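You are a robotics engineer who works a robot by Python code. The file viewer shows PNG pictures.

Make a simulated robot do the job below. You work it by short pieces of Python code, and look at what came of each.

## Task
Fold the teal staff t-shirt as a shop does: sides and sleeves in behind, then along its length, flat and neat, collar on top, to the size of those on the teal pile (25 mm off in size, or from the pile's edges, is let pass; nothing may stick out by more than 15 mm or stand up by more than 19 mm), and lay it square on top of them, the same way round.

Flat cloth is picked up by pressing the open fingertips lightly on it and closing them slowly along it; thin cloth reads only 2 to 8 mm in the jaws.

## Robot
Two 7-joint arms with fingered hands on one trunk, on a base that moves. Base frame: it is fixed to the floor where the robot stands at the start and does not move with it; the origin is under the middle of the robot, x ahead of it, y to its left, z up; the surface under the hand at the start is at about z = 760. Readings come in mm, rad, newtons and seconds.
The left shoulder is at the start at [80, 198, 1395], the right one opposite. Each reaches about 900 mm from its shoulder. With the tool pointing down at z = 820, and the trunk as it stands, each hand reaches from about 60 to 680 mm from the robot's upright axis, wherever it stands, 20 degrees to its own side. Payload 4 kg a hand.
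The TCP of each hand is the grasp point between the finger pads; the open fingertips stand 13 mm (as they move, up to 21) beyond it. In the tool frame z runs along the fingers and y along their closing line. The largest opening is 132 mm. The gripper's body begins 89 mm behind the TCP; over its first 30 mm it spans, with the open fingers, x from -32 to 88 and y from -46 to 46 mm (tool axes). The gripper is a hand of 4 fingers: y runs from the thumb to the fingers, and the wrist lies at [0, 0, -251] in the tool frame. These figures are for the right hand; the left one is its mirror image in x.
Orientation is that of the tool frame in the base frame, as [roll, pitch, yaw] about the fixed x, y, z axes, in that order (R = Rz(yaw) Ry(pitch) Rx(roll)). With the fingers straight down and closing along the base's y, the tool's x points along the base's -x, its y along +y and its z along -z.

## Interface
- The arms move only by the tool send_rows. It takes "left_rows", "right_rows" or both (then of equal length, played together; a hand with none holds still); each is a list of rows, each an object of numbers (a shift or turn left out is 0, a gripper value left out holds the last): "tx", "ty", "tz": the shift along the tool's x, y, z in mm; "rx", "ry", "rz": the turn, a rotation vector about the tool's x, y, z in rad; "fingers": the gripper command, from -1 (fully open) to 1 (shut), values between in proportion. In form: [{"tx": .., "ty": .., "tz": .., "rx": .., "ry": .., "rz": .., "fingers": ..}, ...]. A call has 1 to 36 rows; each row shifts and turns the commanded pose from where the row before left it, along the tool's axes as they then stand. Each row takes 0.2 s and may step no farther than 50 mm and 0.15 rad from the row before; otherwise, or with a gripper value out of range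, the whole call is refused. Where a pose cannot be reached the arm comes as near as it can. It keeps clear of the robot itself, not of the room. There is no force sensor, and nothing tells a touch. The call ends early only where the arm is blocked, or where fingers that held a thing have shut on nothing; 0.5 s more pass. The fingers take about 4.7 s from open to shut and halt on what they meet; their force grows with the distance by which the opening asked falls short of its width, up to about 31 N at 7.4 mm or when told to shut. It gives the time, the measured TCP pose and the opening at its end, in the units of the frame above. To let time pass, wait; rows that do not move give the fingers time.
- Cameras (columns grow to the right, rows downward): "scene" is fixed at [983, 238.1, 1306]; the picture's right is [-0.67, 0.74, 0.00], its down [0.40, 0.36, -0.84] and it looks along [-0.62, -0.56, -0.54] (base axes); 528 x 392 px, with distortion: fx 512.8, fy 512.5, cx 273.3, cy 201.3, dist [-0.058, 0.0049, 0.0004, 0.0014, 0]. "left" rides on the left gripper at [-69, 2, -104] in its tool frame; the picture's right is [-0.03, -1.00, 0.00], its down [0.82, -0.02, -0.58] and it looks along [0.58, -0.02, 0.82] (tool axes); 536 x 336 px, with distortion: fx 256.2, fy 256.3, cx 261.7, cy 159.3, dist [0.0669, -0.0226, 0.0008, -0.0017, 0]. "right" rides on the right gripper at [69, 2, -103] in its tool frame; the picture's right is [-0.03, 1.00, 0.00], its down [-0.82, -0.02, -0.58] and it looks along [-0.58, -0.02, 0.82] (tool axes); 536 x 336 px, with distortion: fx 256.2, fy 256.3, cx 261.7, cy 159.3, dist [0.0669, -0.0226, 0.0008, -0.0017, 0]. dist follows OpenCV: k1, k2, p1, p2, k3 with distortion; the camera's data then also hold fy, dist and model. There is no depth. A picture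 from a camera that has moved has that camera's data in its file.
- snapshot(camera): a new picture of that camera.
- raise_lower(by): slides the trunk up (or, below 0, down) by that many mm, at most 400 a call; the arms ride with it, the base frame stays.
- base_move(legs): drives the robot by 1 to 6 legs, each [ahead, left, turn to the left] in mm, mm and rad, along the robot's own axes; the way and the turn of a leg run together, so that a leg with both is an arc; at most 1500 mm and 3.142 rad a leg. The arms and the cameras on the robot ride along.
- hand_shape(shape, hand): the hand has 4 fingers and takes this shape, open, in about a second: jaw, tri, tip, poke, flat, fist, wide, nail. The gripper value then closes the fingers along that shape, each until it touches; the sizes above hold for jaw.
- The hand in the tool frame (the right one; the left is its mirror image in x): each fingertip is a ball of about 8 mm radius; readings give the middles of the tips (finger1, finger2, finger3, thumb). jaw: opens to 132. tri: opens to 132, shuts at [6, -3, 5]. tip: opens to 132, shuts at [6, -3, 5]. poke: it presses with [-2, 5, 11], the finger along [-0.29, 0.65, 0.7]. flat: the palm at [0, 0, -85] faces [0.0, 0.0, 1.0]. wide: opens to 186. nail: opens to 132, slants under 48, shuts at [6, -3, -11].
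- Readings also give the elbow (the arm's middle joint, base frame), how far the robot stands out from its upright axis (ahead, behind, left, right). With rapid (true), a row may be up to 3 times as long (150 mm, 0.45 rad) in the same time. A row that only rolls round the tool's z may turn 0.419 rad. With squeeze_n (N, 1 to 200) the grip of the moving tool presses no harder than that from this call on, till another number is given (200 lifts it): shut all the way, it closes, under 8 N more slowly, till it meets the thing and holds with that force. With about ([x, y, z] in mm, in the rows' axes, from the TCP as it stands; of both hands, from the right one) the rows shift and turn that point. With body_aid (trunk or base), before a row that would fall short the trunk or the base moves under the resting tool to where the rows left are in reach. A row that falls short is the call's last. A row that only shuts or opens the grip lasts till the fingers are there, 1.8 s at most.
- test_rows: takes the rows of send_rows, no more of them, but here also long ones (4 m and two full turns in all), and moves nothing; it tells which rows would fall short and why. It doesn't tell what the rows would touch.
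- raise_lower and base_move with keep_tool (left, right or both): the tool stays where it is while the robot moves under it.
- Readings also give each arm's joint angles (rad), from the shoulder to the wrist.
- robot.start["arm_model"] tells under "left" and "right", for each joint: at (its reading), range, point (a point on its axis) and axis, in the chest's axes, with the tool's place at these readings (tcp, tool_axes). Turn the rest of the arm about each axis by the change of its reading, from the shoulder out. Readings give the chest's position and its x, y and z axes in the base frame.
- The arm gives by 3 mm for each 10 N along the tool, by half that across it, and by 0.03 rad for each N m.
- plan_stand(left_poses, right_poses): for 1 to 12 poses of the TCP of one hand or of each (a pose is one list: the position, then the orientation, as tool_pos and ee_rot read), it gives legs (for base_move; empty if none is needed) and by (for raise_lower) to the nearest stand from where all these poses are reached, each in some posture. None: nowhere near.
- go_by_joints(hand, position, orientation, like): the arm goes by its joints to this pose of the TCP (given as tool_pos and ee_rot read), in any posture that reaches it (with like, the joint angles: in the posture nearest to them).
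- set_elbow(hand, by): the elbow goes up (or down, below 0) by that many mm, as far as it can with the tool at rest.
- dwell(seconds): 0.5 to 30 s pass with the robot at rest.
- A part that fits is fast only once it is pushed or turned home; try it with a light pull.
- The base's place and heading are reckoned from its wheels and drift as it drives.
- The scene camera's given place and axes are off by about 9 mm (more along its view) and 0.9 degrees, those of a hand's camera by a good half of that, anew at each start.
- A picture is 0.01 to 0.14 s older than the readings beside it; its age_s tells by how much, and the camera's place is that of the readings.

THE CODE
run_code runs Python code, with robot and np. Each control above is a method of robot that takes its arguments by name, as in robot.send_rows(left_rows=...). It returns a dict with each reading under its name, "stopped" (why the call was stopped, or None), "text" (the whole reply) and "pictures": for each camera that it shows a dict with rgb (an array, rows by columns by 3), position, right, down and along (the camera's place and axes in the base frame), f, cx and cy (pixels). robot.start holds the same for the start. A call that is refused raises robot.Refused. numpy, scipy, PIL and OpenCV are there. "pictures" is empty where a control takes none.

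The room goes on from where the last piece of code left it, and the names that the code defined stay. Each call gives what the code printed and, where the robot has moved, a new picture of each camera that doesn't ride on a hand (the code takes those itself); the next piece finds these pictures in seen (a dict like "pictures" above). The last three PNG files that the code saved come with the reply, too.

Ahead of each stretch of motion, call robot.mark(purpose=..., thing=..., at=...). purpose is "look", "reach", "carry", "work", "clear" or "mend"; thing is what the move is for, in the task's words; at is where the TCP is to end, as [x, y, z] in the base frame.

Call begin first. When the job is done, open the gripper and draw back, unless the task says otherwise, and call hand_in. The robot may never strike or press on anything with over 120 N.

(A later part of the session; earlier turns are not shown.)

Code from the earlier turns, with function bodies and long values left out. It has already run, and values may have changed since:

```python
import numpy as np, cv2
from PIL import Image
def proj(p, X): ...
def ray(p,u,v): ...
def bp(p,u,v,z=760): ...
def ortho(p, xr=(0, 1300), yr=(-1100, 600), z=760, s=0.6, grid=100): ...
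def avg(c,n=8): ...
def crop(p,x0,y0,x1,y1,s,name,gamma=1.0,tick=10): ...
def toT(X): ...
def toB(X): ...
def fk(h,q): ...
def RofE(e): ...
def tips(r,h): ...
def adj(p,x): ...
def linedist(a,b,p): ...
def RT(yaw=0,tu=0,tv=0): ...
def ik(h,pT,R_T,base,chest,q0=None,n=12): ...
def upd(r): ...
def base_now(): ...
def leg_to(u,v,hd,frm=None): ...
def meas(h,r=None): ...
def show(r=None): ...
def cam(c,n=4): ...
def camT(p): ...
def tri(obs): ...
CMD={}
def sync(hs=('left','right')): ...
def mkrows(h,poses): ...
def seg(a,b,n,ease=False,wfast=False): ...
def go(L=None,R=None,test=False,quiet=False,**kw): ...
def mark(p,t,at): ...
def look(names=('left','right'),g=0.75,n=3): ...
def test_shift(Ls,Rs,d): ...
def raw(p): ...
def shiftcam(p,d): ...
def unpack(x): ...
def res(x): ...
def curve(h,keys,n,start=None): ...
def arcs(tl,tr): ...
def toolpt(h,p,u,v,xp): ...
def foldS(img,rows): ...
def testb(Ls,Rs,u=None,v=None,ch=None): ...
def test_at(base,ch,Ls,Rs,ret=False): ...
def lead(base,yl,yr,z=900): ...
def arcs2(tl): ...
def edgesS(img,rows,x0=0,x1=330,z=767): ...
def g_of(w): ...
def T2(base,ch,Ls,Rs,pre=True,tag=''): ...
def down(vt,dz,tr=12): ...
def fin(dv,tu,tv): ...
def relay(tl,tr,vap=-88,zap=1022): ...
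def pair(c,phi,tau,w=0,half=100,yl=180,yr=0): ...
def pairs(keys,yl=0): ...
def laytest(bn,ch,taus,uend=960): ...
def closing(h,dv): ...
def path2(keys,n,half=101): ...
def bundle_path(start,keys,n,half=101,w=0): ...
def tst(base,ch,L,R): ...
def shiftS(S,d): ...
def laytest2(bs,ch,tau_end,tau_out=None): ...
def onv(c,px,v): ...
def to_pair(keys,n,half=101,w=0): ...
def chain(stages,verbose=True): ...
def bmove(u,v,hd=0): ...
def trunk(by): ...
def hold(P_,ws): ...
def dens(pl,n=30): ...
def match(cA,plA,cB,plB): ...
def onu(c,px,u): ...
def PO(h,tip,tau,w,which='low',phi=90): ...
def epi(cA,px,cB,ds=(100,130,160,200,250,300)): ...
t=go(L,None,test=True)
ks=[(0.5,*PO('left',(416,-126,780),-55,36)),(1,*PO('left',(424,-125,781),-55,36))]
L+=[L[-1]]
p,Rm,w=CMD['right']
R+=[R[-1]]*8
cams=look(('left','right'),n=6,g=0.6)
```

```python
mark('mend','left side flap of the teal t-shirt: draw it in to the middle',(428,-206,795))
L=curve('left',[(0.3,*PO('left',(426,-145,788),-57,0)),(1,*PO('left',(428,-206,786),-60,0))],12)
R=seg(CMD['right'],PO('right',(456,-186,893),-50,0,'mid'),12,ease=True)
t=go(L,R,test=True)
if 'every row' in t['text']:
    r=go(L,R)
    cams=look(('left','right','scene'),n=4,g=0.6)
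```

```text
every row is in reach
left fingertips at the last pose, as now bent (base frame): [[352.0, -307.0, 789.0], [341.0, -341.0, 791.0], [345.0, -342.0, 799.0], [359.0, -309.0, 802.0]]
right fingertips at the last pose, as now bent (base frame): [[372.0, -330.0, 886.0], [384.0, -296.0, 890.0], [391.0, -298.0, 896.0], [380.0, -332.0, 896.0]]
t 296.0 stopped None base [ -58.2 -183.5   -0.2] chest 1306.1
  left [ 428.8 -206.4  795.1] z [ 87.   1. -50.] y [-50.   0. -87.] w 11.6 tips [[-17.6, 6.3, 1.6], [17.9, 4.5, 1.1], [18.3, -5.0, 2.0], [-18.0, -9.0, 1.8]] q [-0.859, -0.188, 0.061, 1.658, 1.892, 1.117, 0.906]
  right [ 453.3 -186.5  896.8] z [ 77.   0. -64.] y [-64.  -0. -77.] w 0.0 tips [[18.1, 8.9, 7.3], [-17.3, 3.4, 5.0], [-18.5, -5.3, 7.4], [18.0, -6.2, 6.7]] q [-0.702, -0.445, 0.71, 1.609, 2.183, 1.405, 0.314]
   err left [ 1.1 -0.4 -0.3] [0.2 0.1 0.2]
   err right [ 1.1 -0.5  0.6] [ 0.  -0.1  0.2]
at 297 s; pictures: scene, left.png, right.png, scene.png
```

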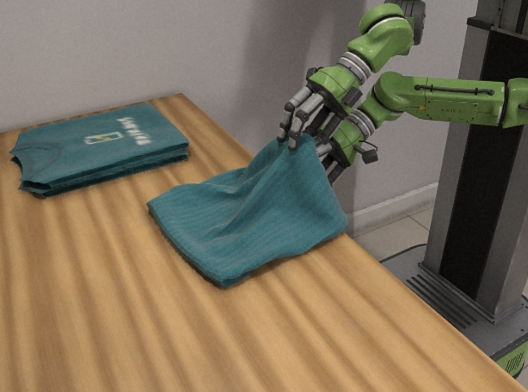

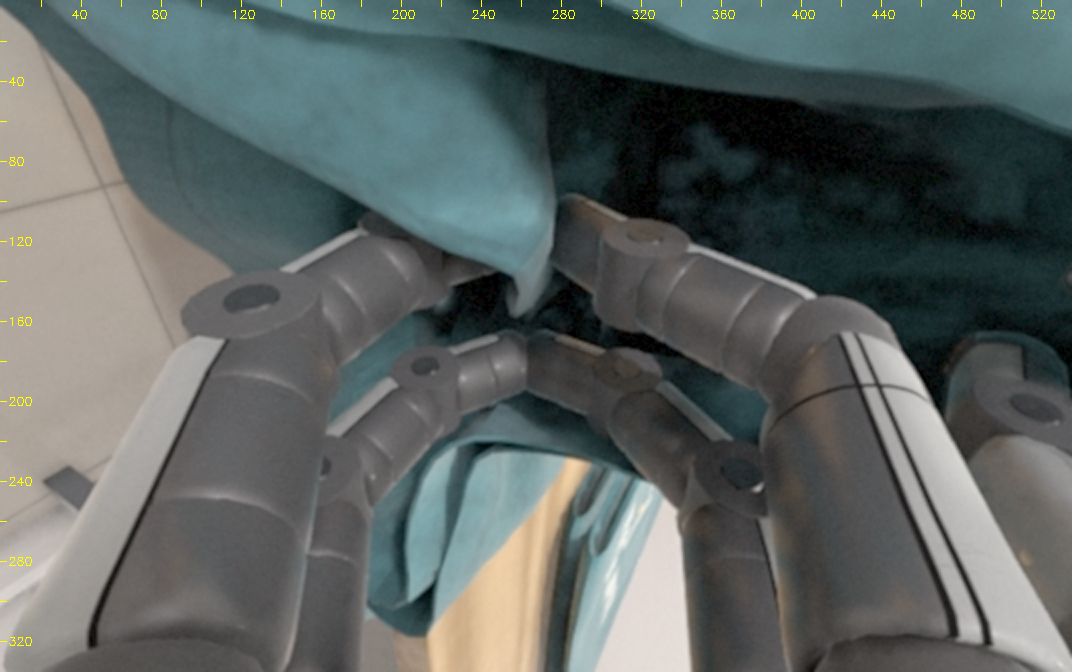

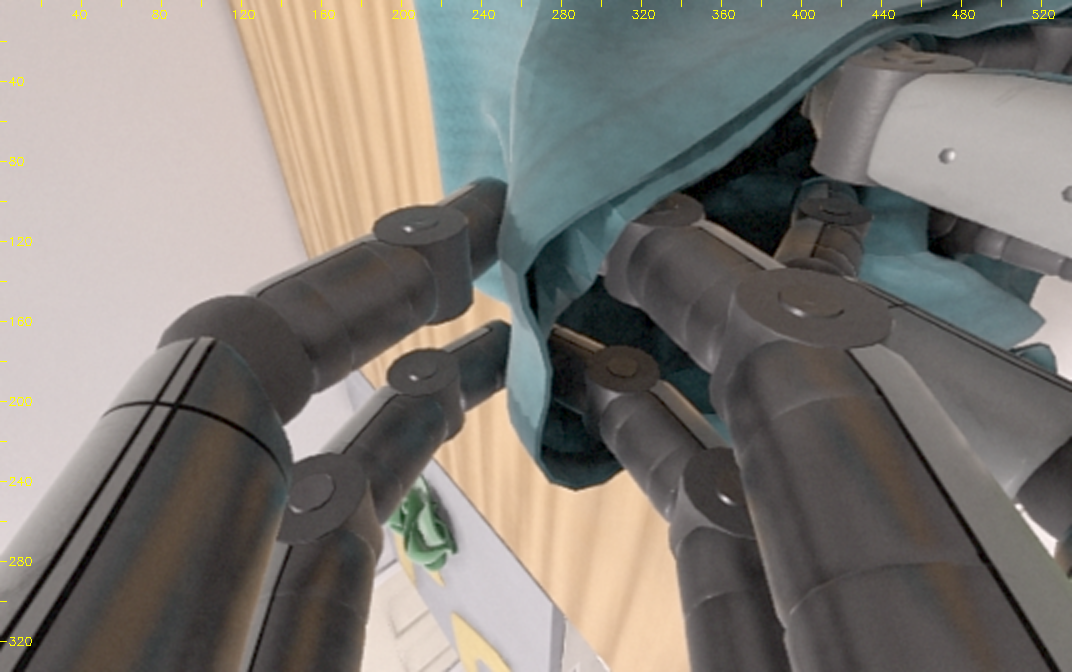

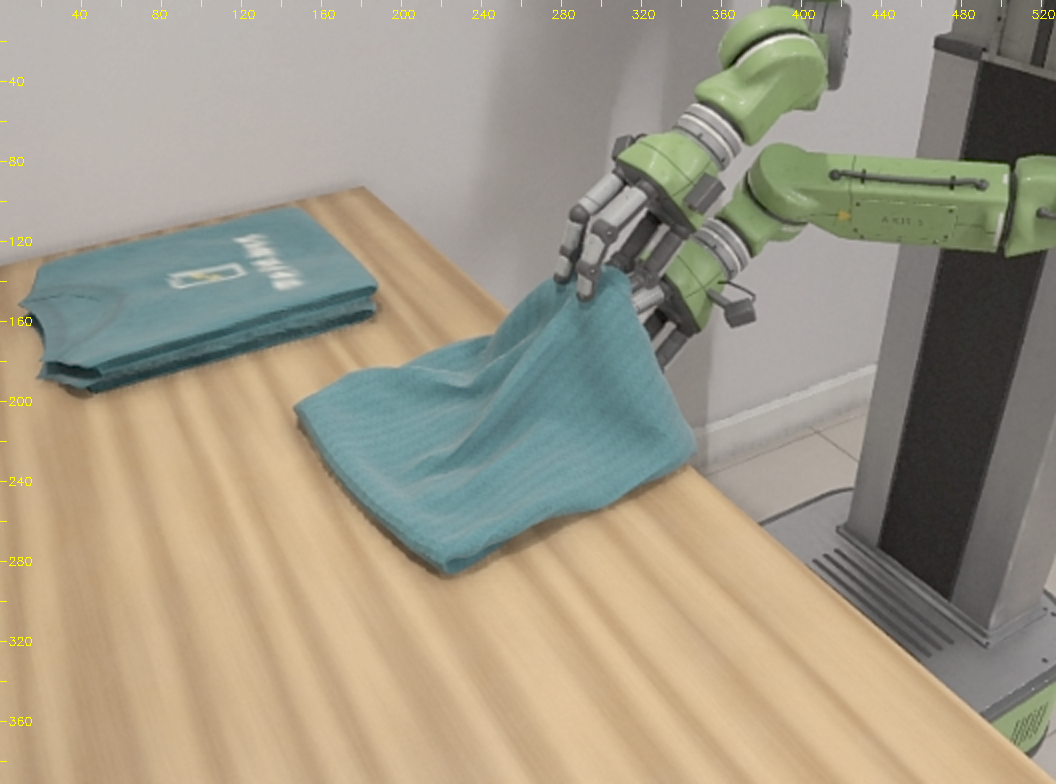

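```python
cams=look(('left','right','scene'),n=8,g=0.6);Lc=cams['left'];Rc=cams['right'];S=cams['scene']
crop(S,130,120,400,310,4,'s1.png',0.6,10); crop(Rc,400,60,536,240,6,'r1.png',0.5,10); crop(Lc,0,0,300,200,4,'l1.png',0.5,10)
print([tuple(int(x) for x in bp(S,*p,763)) for p in ((223,287),(243,279),(270,262),(300,254),(330,238),(345,230),(148,208),(185,262))])
print(epi(Rc,(521,161),S,(200,220,240,260,280)))
print(epi(Rc,(527,178),S,(200,220,240,260,280,300)))
```

```text
[(652, -41, 763), (617, -42, 763), (561, -56, 763), (509, -49, 763), (441, -60, 763), (405, -66, 763), (682, -308, 763), (680, -125, 763)]
[((377, -163, 777), (326, 192)), ((377, -155, 759), (328, 203)), ((377, -146, 741), (331, 213)), ((377, -137, 723), (333, 223)), ((377, -129, 705), (335, 232))]
[((371, -157, 780), (331, 192)), ((370, -148, 763), (333, 202)), ((370, -138, 745), (336, 212)), ((369, -129, 727), (339, 222)), ((369, -120, 710), (341, 232)), ((368, -110, 692), (343, 241))]
at 297 s; pictures: s1.png, r1.png, l1.png
```

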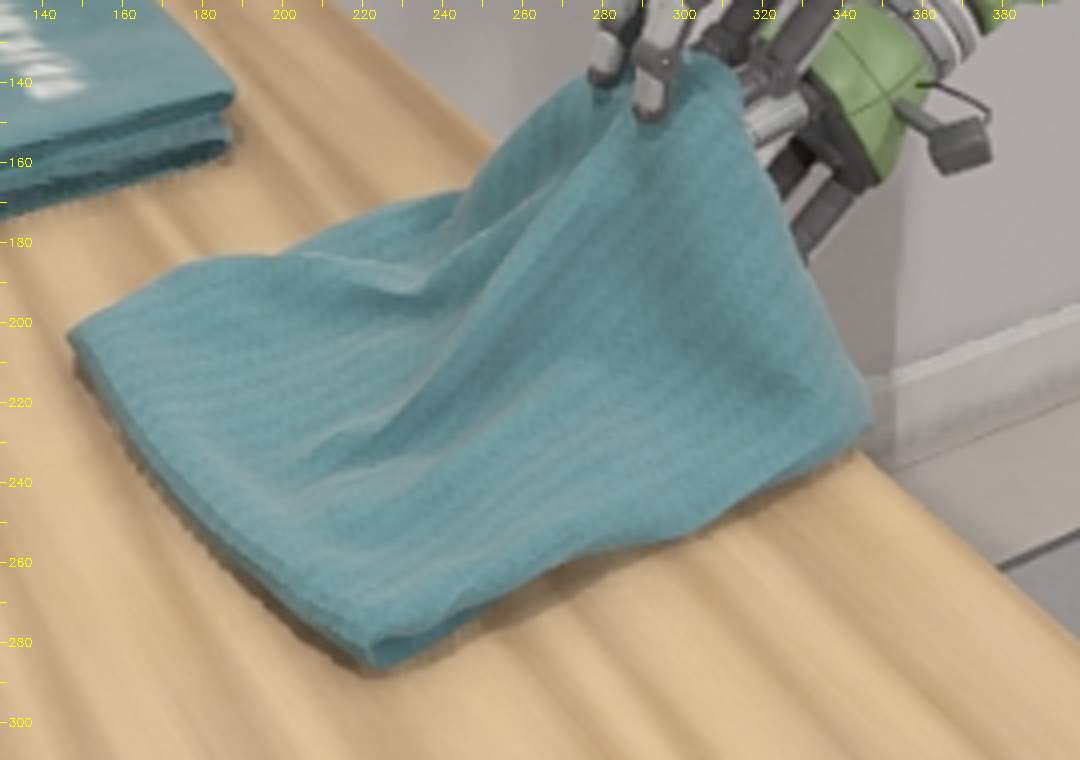

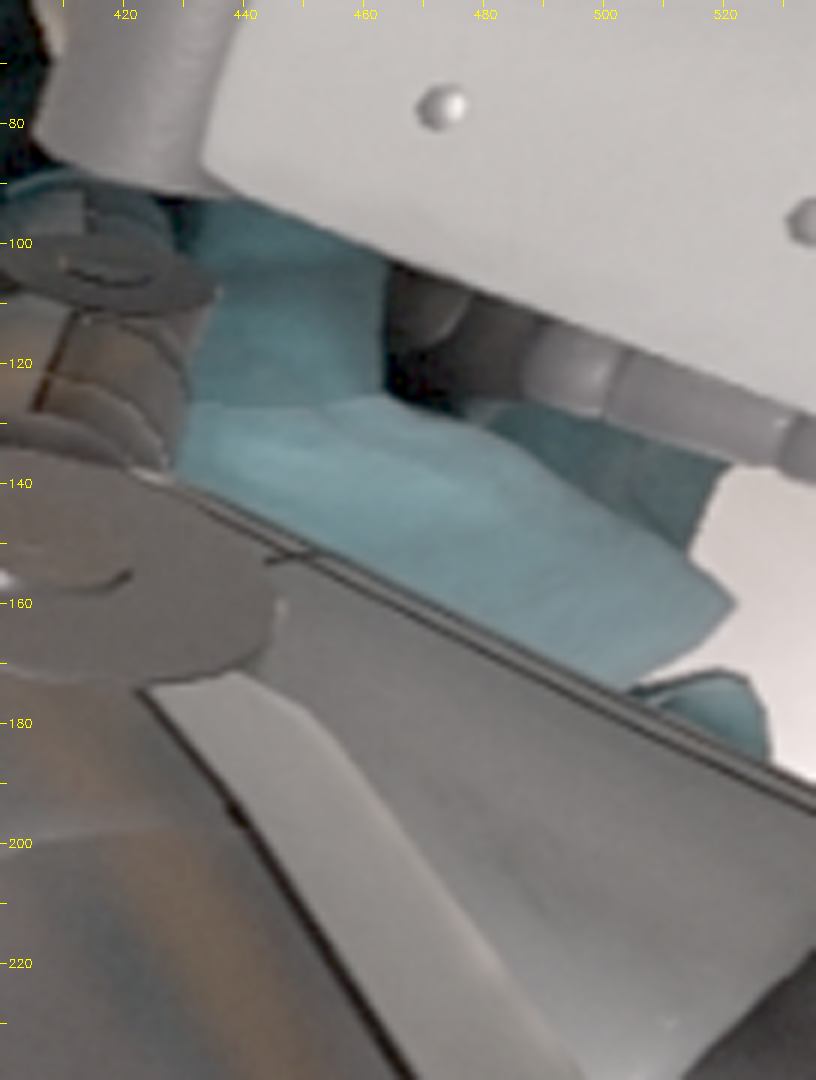

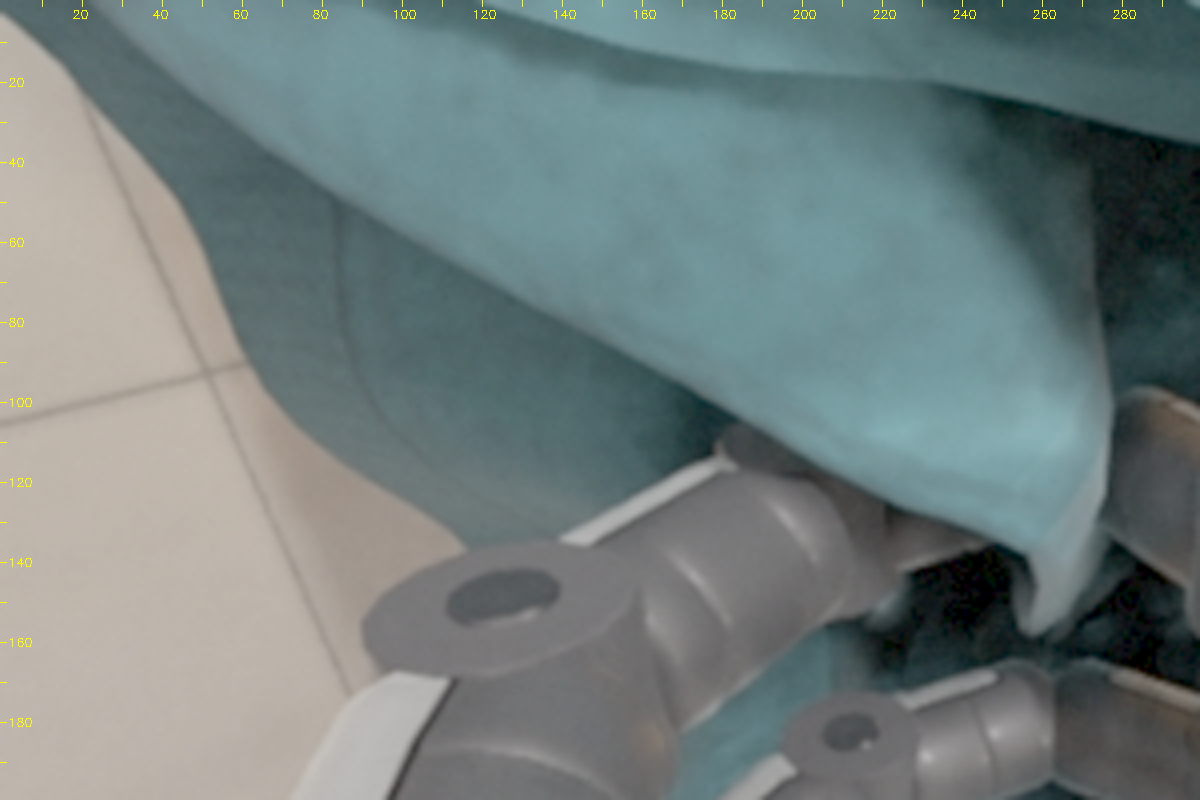

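```python
mark('mend','left shoulder flap of the teal t-shirt: put it back',(424,-112,792))
L=curve('left',[(0.6,*PO('left',(427,-150,787),-57,0)),(1,*PO('left',(423,-112,783),-56,0))],13)
R=seg(CMD['right'],PO('right',(460,-140,900),-50,0,'mid'),13,ease=True)
t=go(L,R,test=True)
if 'every row' in t['text']:
    r=go(L,R)
    cams=look(('left','right','scene'),n=4,g=0.6)
```

```text
every row is in reach
left fingertips at the last pose, as now bent (base frame): [[375.0, -215.0, 787.0], [364.0, -250.0, 788.0], [370.0, -251.0, 796.0], [383.0, -218.0, 799.0]]
right fingertips at the last pose, as now bent (base frame): [[390.0, -287.0, 893.0], [401.0, -253.0, 897.0], [409.0, -255.0, 904.0], [399.0, -290.0, 904.0]]
t 299.5 stopped None base [ -58.2 -183.5   -0.2] chest 1306.0
  left [ 424.3 -111.5  792.2] z [ 83.  -0. -56.] y [-56.   0. -83.] w 11.6 tips [[-17.6, 6.3, 1.6], [17.9, 4.5, 1.1], [18.3, -5.0, 2.0], [-18.0, -9.0, 1.8]] q [-0.565, -0.389, 0.094, 1.831, 2.206, 0.895, 0.648]
  right [ 457.3 -139.9  903. ] z [ 77.   0. -64.] y [-64.  -0. -77.] w 0.0 tips [[18.1, 8.9, 7.3], [-17.3, 3.4, 5.0], [-18.5, -5.3, 7.4], [18.0, -6.2, 6.7]] q [-0.798, -0.328, 0.709, 1.506, 2.1, 1.482, 0.361]
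   err left [ 1.   0.5 -0.2] [ 0.1 -0.1 -0.2]
   err right [ 1.1  0.1 -0.2] [-0.1 -0.1  0.2]
at 300 s; pictures: scene, left.png, right.png, scene.png
```

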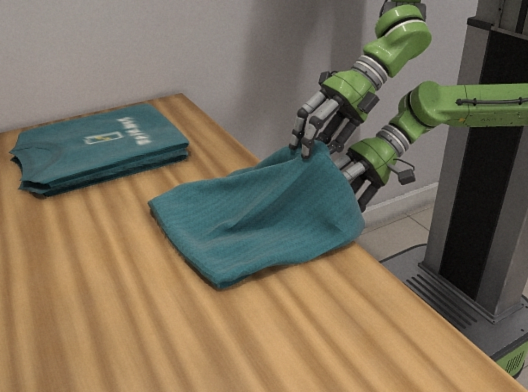

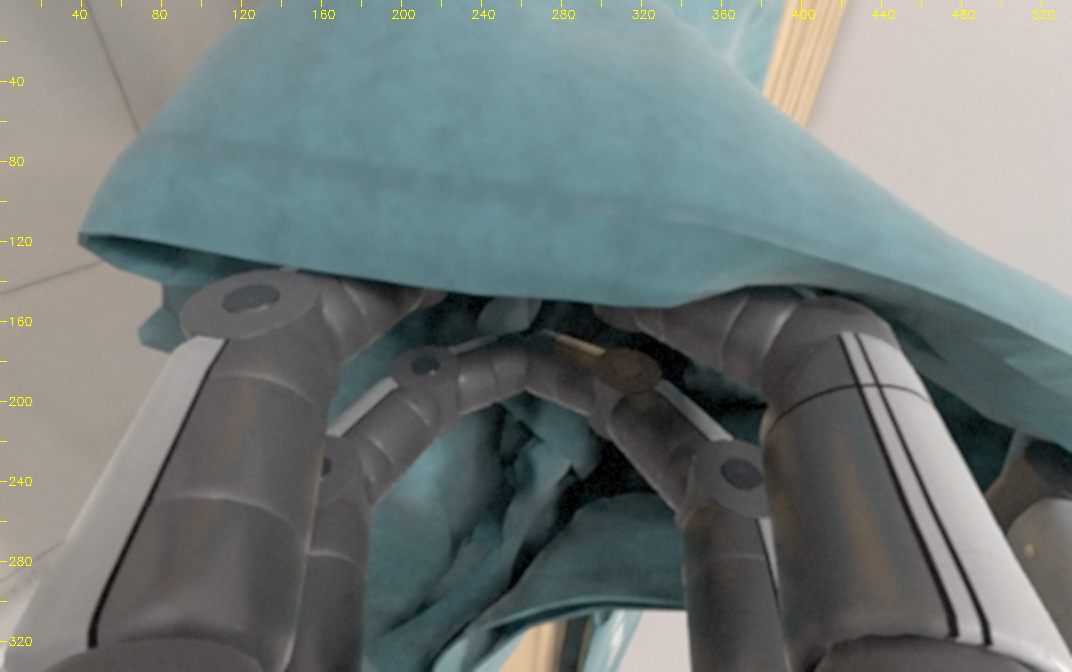

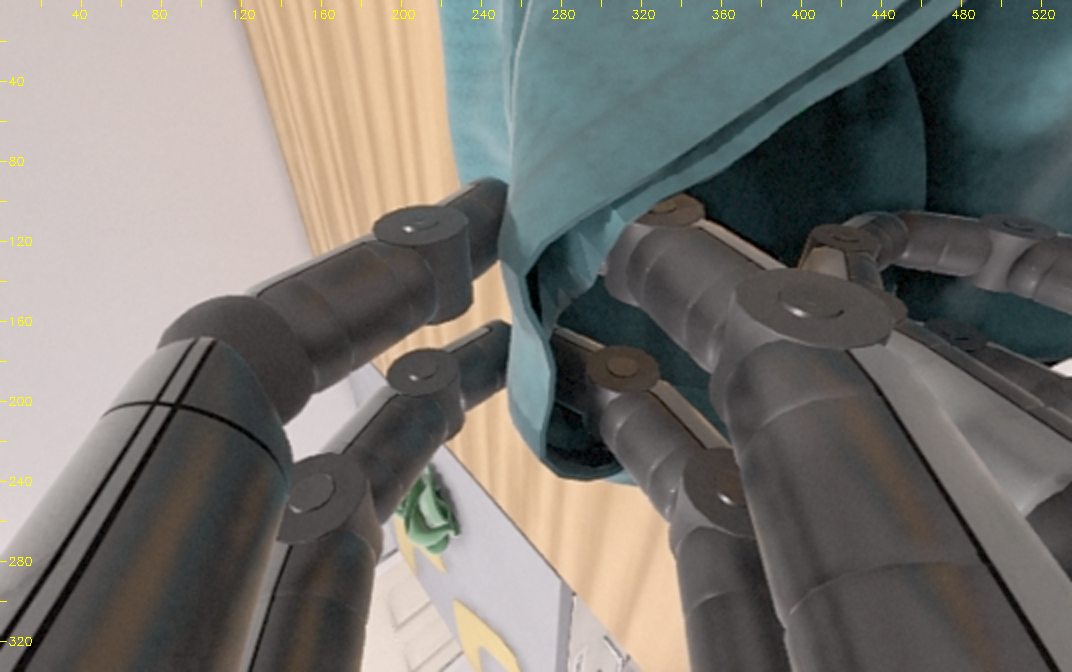

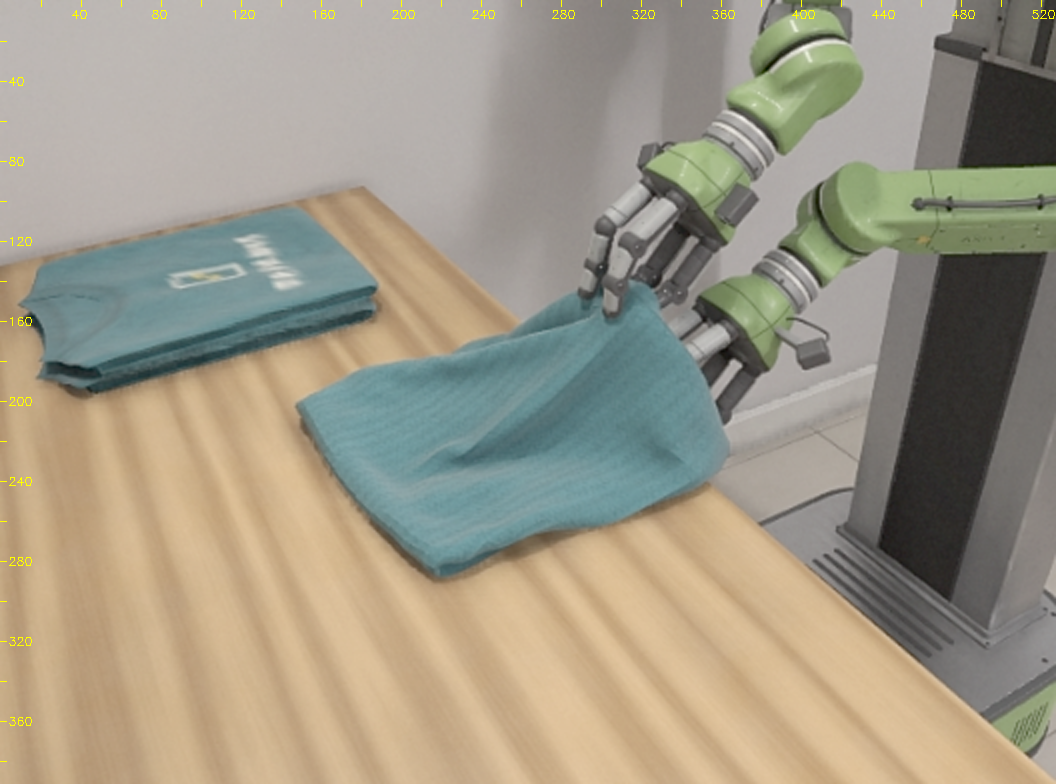

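```python
L=curve('left',[(0.3,*PO('left',(422,-114,781),-56,26)),(0.55,*PO('left',(398,-120,774),-58,30)),(0.8,*PO('left',(360,-135,762),-62,40)),(1,*PO('left',(325,-150,752),-62,50))],14)
r=go(L,None)
cams=look(('left','right','scene'),n=6,g=0.6)
```

```text
t 303.3 stopped None base [ -58.2 -183.5   -0.2] chest 1306.0
  left [ 337.3 -149.5  783.7] z [ 88.  -0. -47.] y [-47.  -0. -88.] w 50.3 tips [[-18.0, 33.3, 4.3], [17.6, 34.1, 5.0], [18.0, -31.2, 5.1], [-18.2, -33.1, 5.8]] q [-1.054, -0.457, 0.028, 1.834, 1.702, 1.227, 1.141]
  right [ 457.2 -140.1  903.1] z [ 77.   0. -64.] y [-64.  -0. -77.] w 0.0 tips [[18.1, 8.9, 7.3], [-17.3, 3.4, 5.0], [-18.5, -5.3, 7.4], [18.0, -6.2, 6.7]] q [-0.798, -0.328, 0.709, 1.506, 2.1, 1.482, 0.361]
   err left [1.2 0.5 0.2] [-0.2 -0.  -0. ]
   err right [ 1.1 -0.1 -0.1] [-0.1 -0.2  0.2]
at 303 s; pictures: scene, left.png, right.png, scene.png
```

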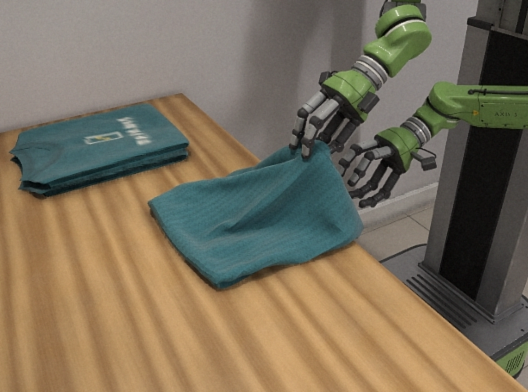

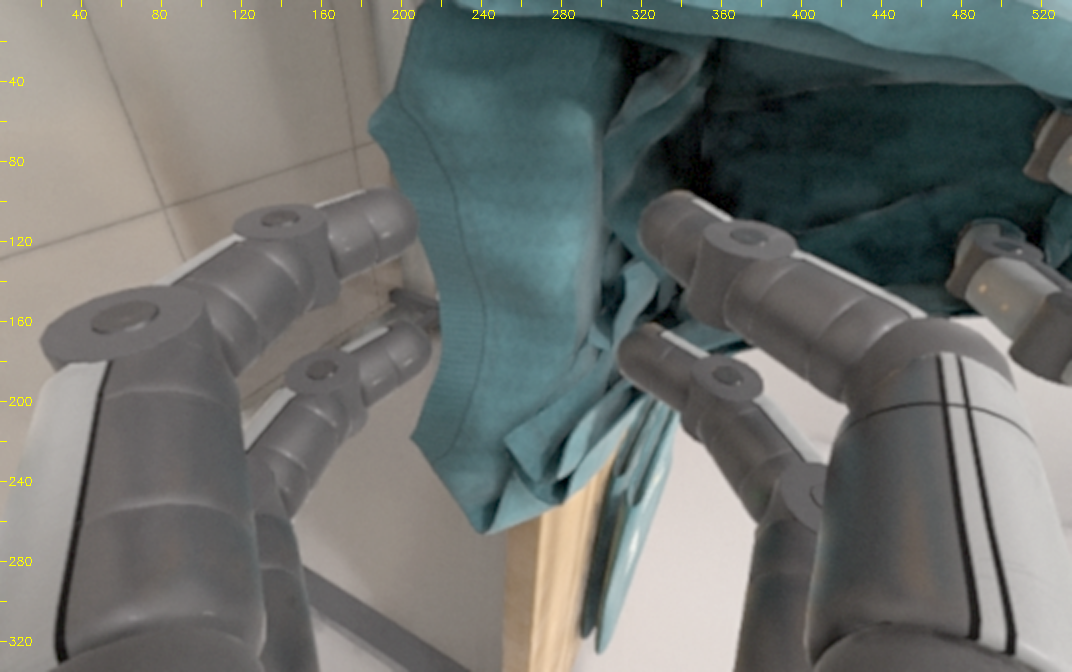

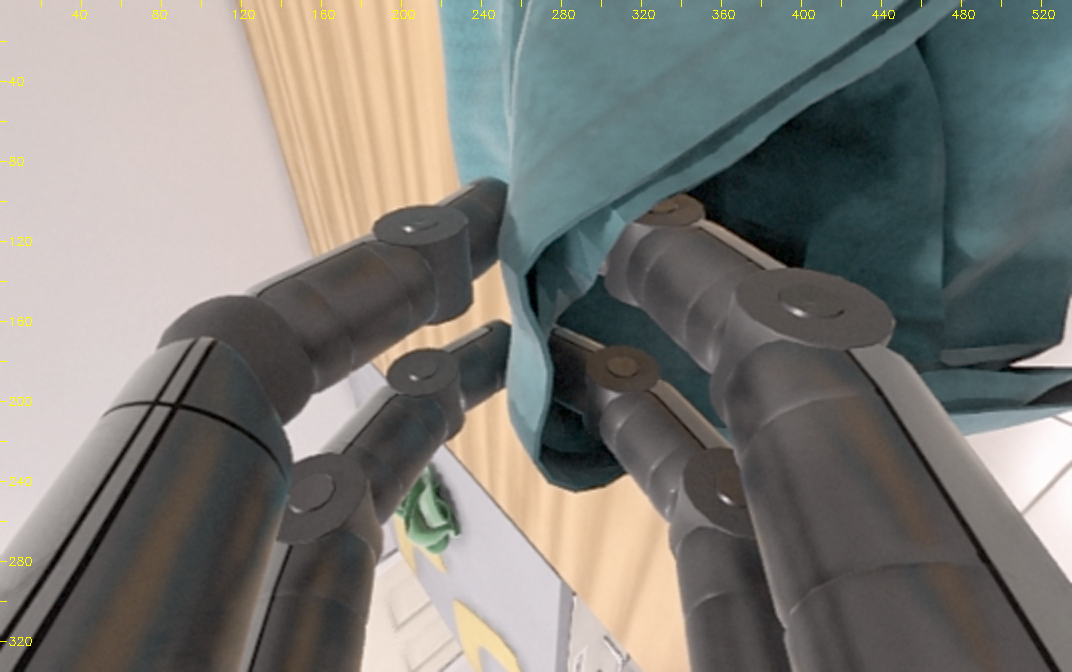

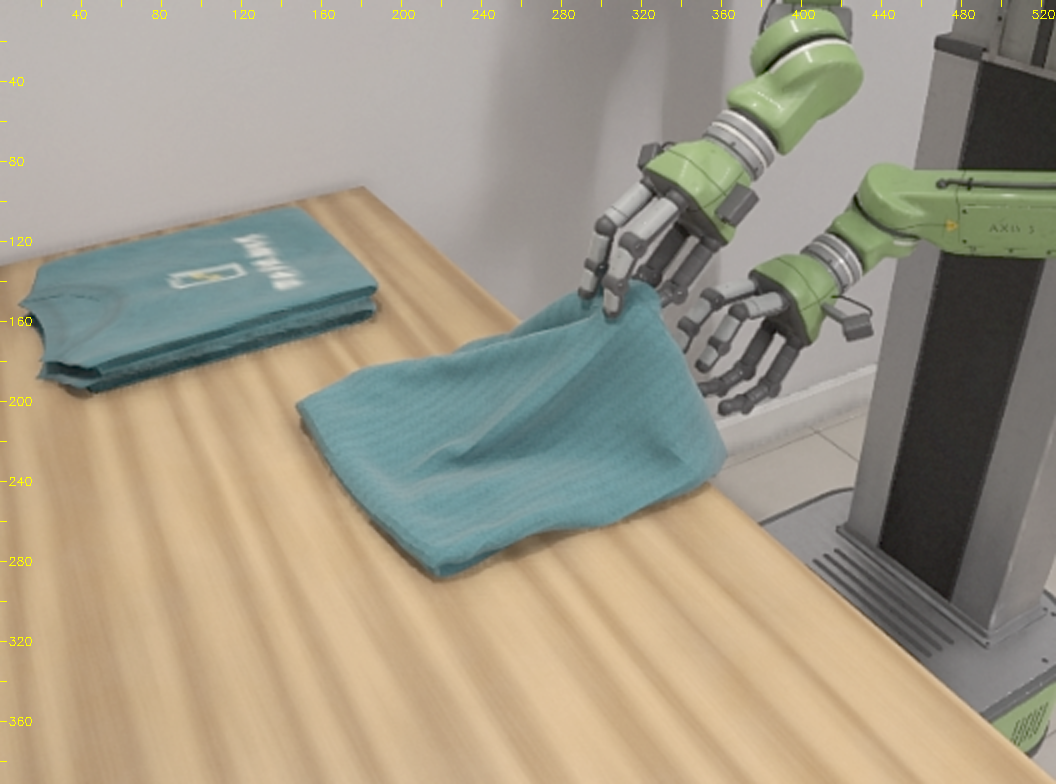

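```python
mark('mend','hem of the teal t-shirt: open the lengthwise fold',(640,-188,1015))
R=curve('right',[(0.35,*PO('right',(500,-175,950),-45,0,'mid')),(0.7,*PO('right',(570,-186,998),-38,0,'mid')),(1,*PO('right',(640,-186,1018),-32,0,'mid'))],16)
L=curve('left',[(0.3,*PO('left',(320,-110,815),-60,50,'mid')),(1,*PO('left',(385,-75,905),-55,60,'mid'))],16)
t=go(L,R,test=True)
if 'every row' in t['text']:
    r=go(L,R)
    cams=look(('left','right','scene'),n=6,g=0.6)
```

```text
every row is in reach
left fingertips at the last pose, as now bent (base frame): [[333.0, -164.0, 878.0], [322.0, -198.0, 878.0], [358.0, -209.0, 931.0], [369.0, -175.0, 932.0]]
right fingertips at the last pose, as now bent (base frame): [[546.0, -384.0, 1013.0], [558.0, -350.0, 1016.0], [568.0, -353.0, 1020.0], [558.0, -387.0, 1021.0]]
t 307.7 stopped None base [ -58.2 -183.5   -0.2] chest 1303.8
  left [382.  -74.4 907.6] z [ 82.   0. -57.] y [-57.   0. -82.] w 60.2 tips [[-18.3, 38.4, 5.5], [17.2, 37.4, 5.0], [17.3, -37.0, 4.5], [-18.1, -38.0, 5.2]] q [-0.517, -0.651, 0.271, 2.236, 2.307, 1.201, 0.267]
  right [ 638.3 -185.7 1021.6] z [ 53.  -0. -85.] y [-85.   0. -53.] w 0.0 tips [[18.1, 8.9, 7.3], [-17.3, 3.4, 5.0], [-18.5, -5.3, 7.4], [18.2, -5.3, 5.9]] q [-0.4, 0.4, 0.78, 0.895, 2.334, 1.878, -0.255]
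   err left [ 1.1  0.6 -0.3] [ 0.1 -0.1  0.1]
   err right [ 0.9  0.3 -0.6] [-0.1 -0.3 -0.2]
at 308 s; pictures: scene, left.png, right.png, scene.png
```

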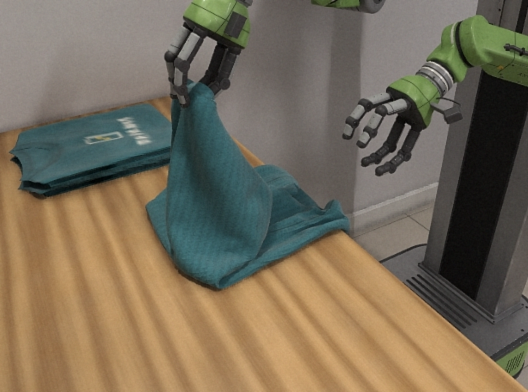

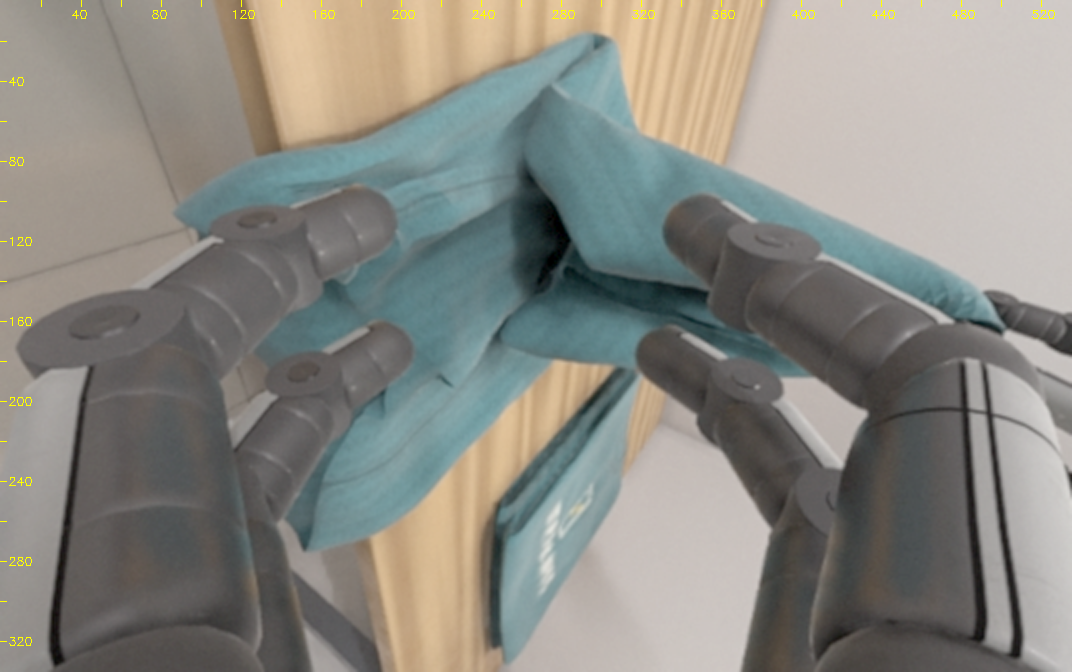

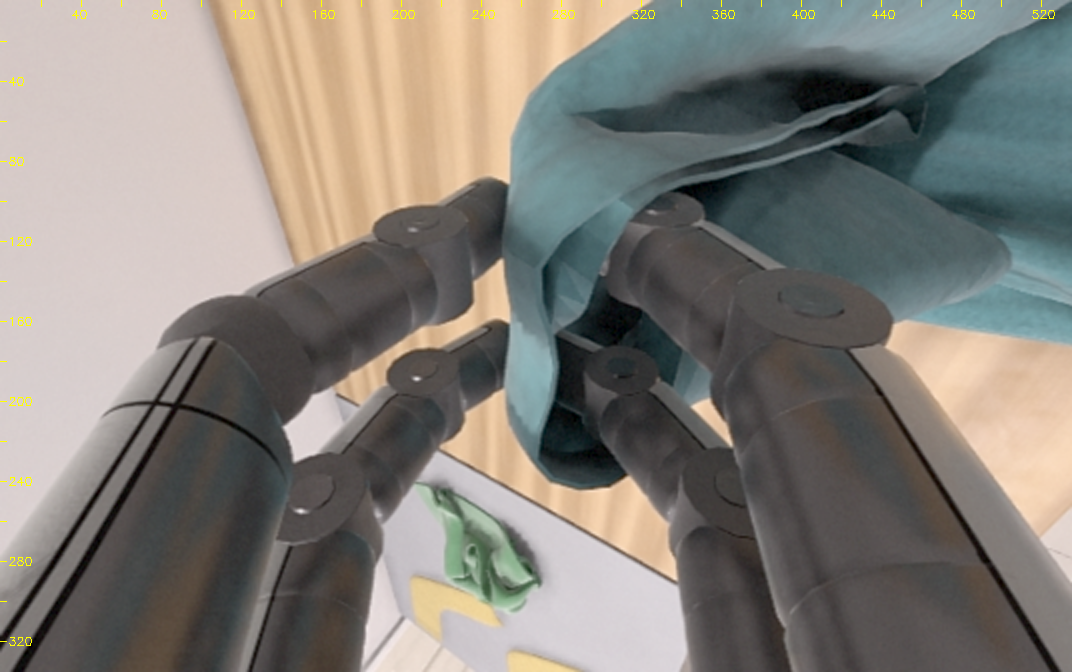

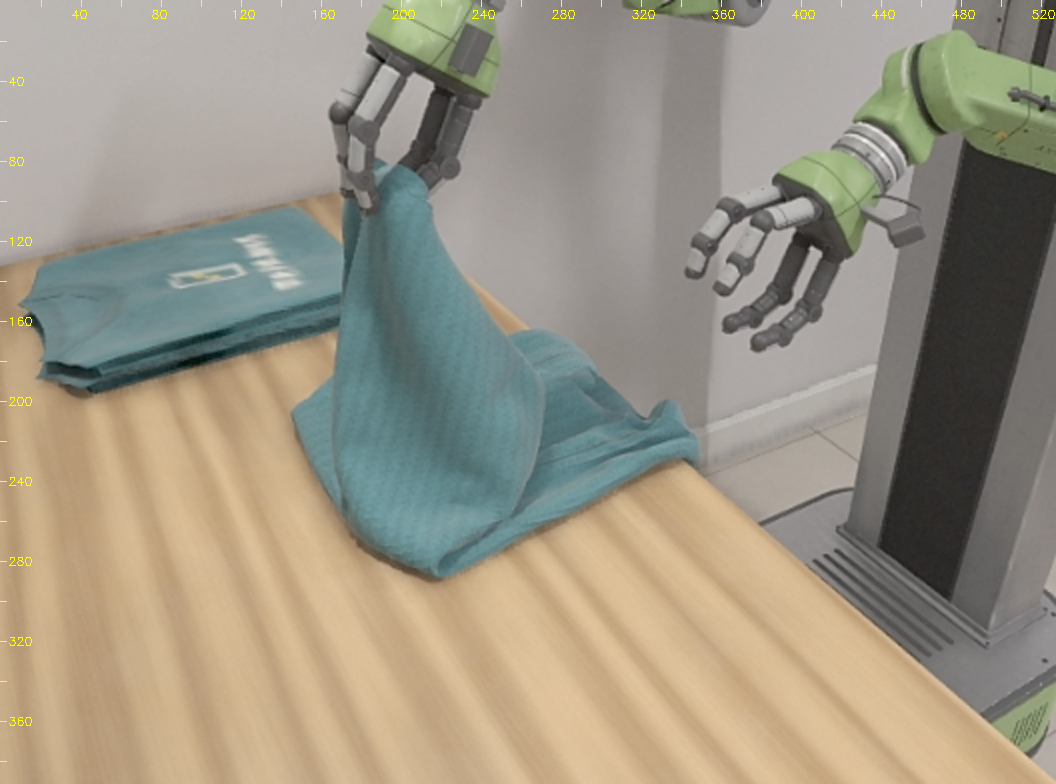

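```python
cams=look(('left','right','scene'),n=10,g=0.6);Lc=cams['left'];Rc=cams['right'];S=cams['scene']
crop(S,130,140,380,310,4.2,'s1.png',0.6,10); crop(Lc,70,0,370,300,3.4,'l1.png',0.6,10)
a=ortho(Lc,(340,740),(-400,0),768,1.8,50); c_=ortho(S,(340,740),(-400,0),768,1.8,50)
Image.fromarray((255*(np.hstack([a,c_])/255.)**0.6).astype(np.uint8)).save('o.png')
```

```text
at 308 s; pictures: s1.png, l1.png, o.png
```

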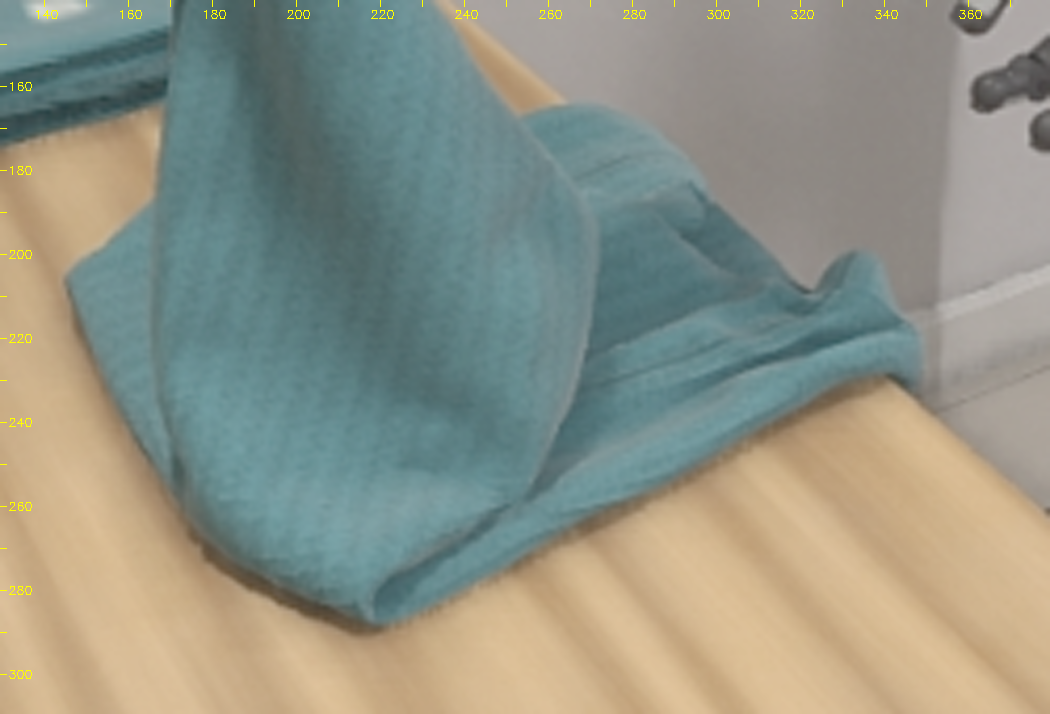

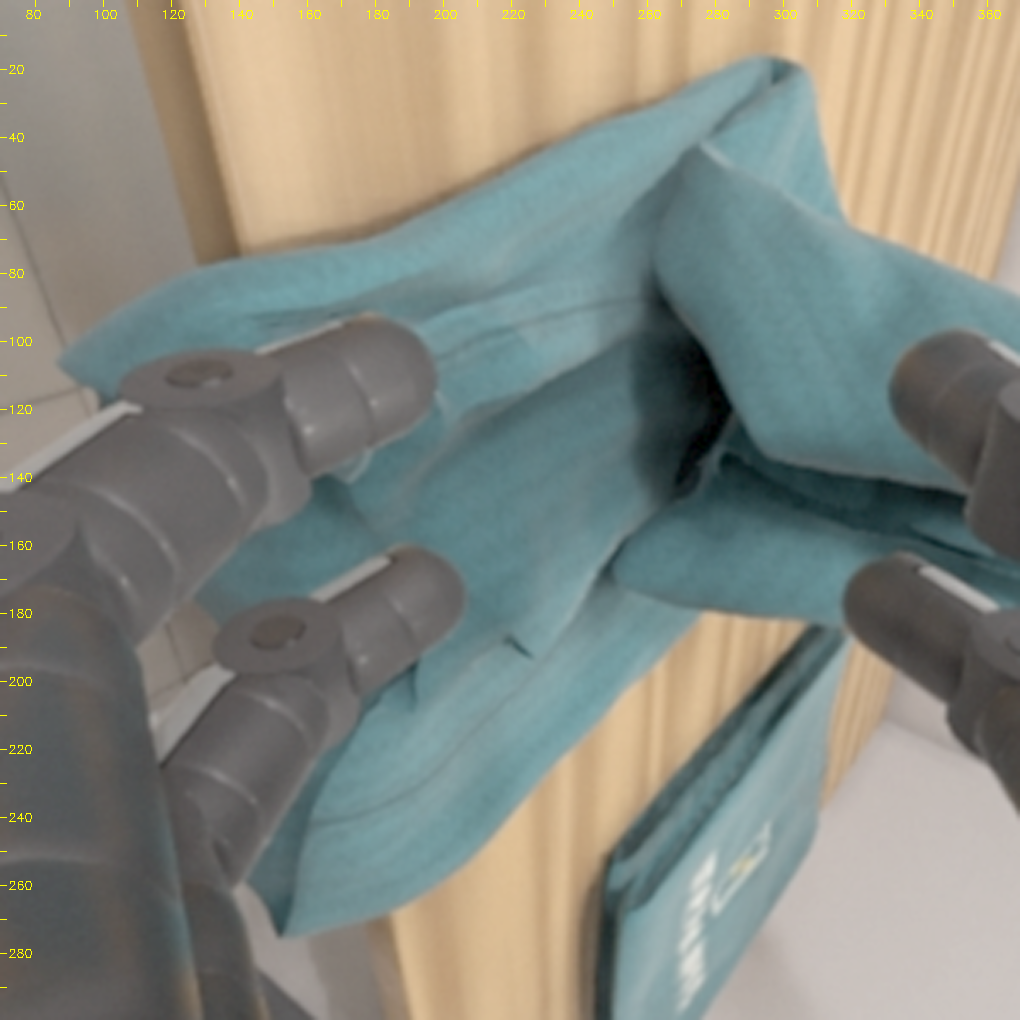

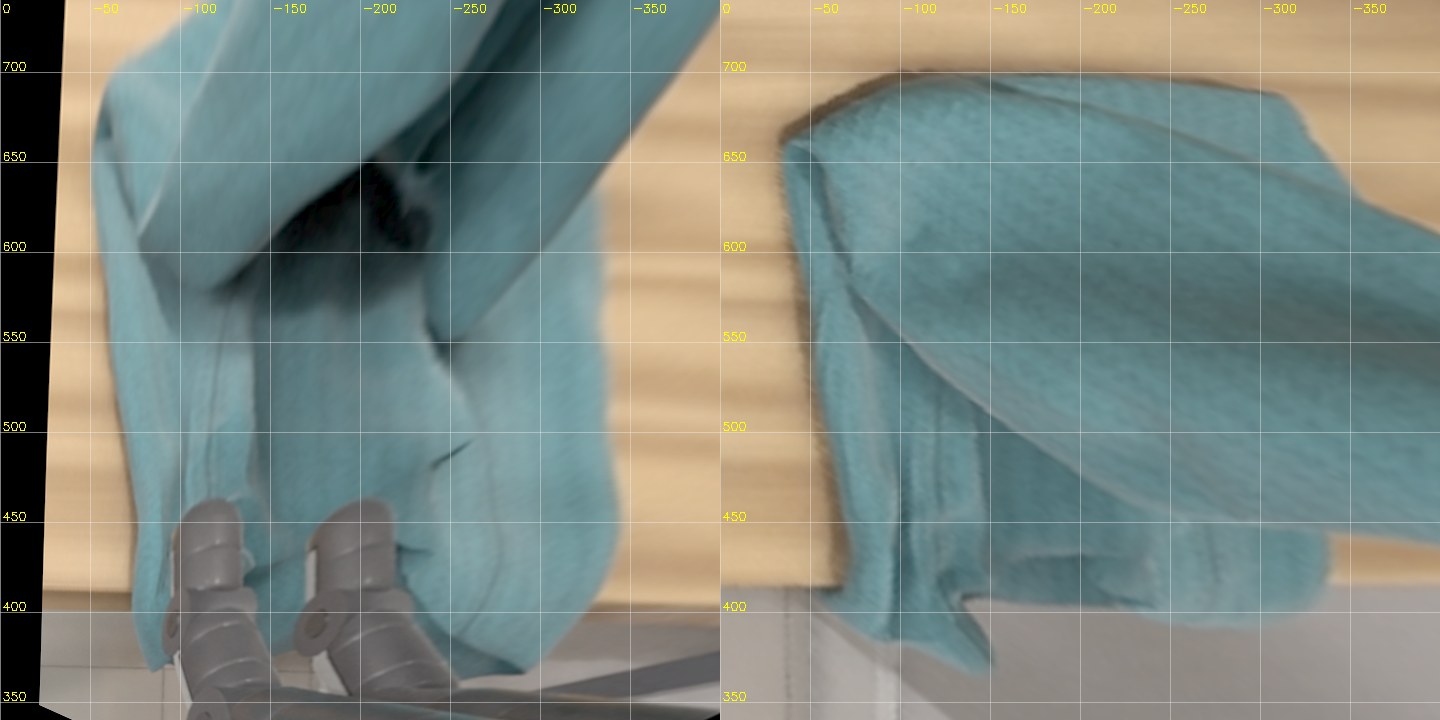

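```python
L=seg(CMD['left'],PO('left',(400,20,960),-35,60,'mid'),7,ease=True)
r=go(L,None,quiet=True)
r=upd(robot.base_move(legs=[leg_to(290,-185,0)],keep_tool='right'))
print(r['stopped'],r['text'][:300]); sync(); CMD['right']=(CMD['right'][0],CMD['right'][1],0); show()
cams=look(('left','right','scene'),n=3,g=0.6)
```

```text
None time_s: 317.2
left_tool_pos: [708.7, -209.1, 964.0]
left_ee_rot: [-2.531, 0.002, -1.887]
left_gripper_width: 60.2
left_shape: jaw
left_fingertips: [[-18.3, 38.4, 5.5], [17.2, 37.4, 5.0], [17.3, -37.0, 4.5], [-18.1, -38.0, 5.2]]
left_joint angles: [0.047, -0.529, 0.67, 2.149, 2.468, 2.068, -0.735]
le
t 317.2 stopped None base [ 279.7 -190.4   -1.3] chest 1302.2
  left [738.8  11.1 964. ] z [ 57.  -1. -82.] y [-82.   1. -57.] w 60.2 tips [[-18.3, 38.4, 5.5], [17.2, 37.4, 5.0], [17.3, -37.0, 4.5], [-18.1, -38.0, 5.2]] q [0.047, -0.529, 0.67, 2.149, 2.468, 2.068, -0.735]
  right [ 628.6 -192.2 1022.2] z [ 53.  -1. -85.] y [-85.   1. -53.] w 0.0 tips [[18.1, 8.9, 7.3], [-17.3, 3.4, 5.0], [-18.5, -5.3, 7.4], [18.2, -5.3, 5.9]] q [-0.991, -0.836, 1.342, 1.789, 1.676, 2.485, -0.248]
at 318 s; pictures: scene, left.png, right.png, scene.png
```

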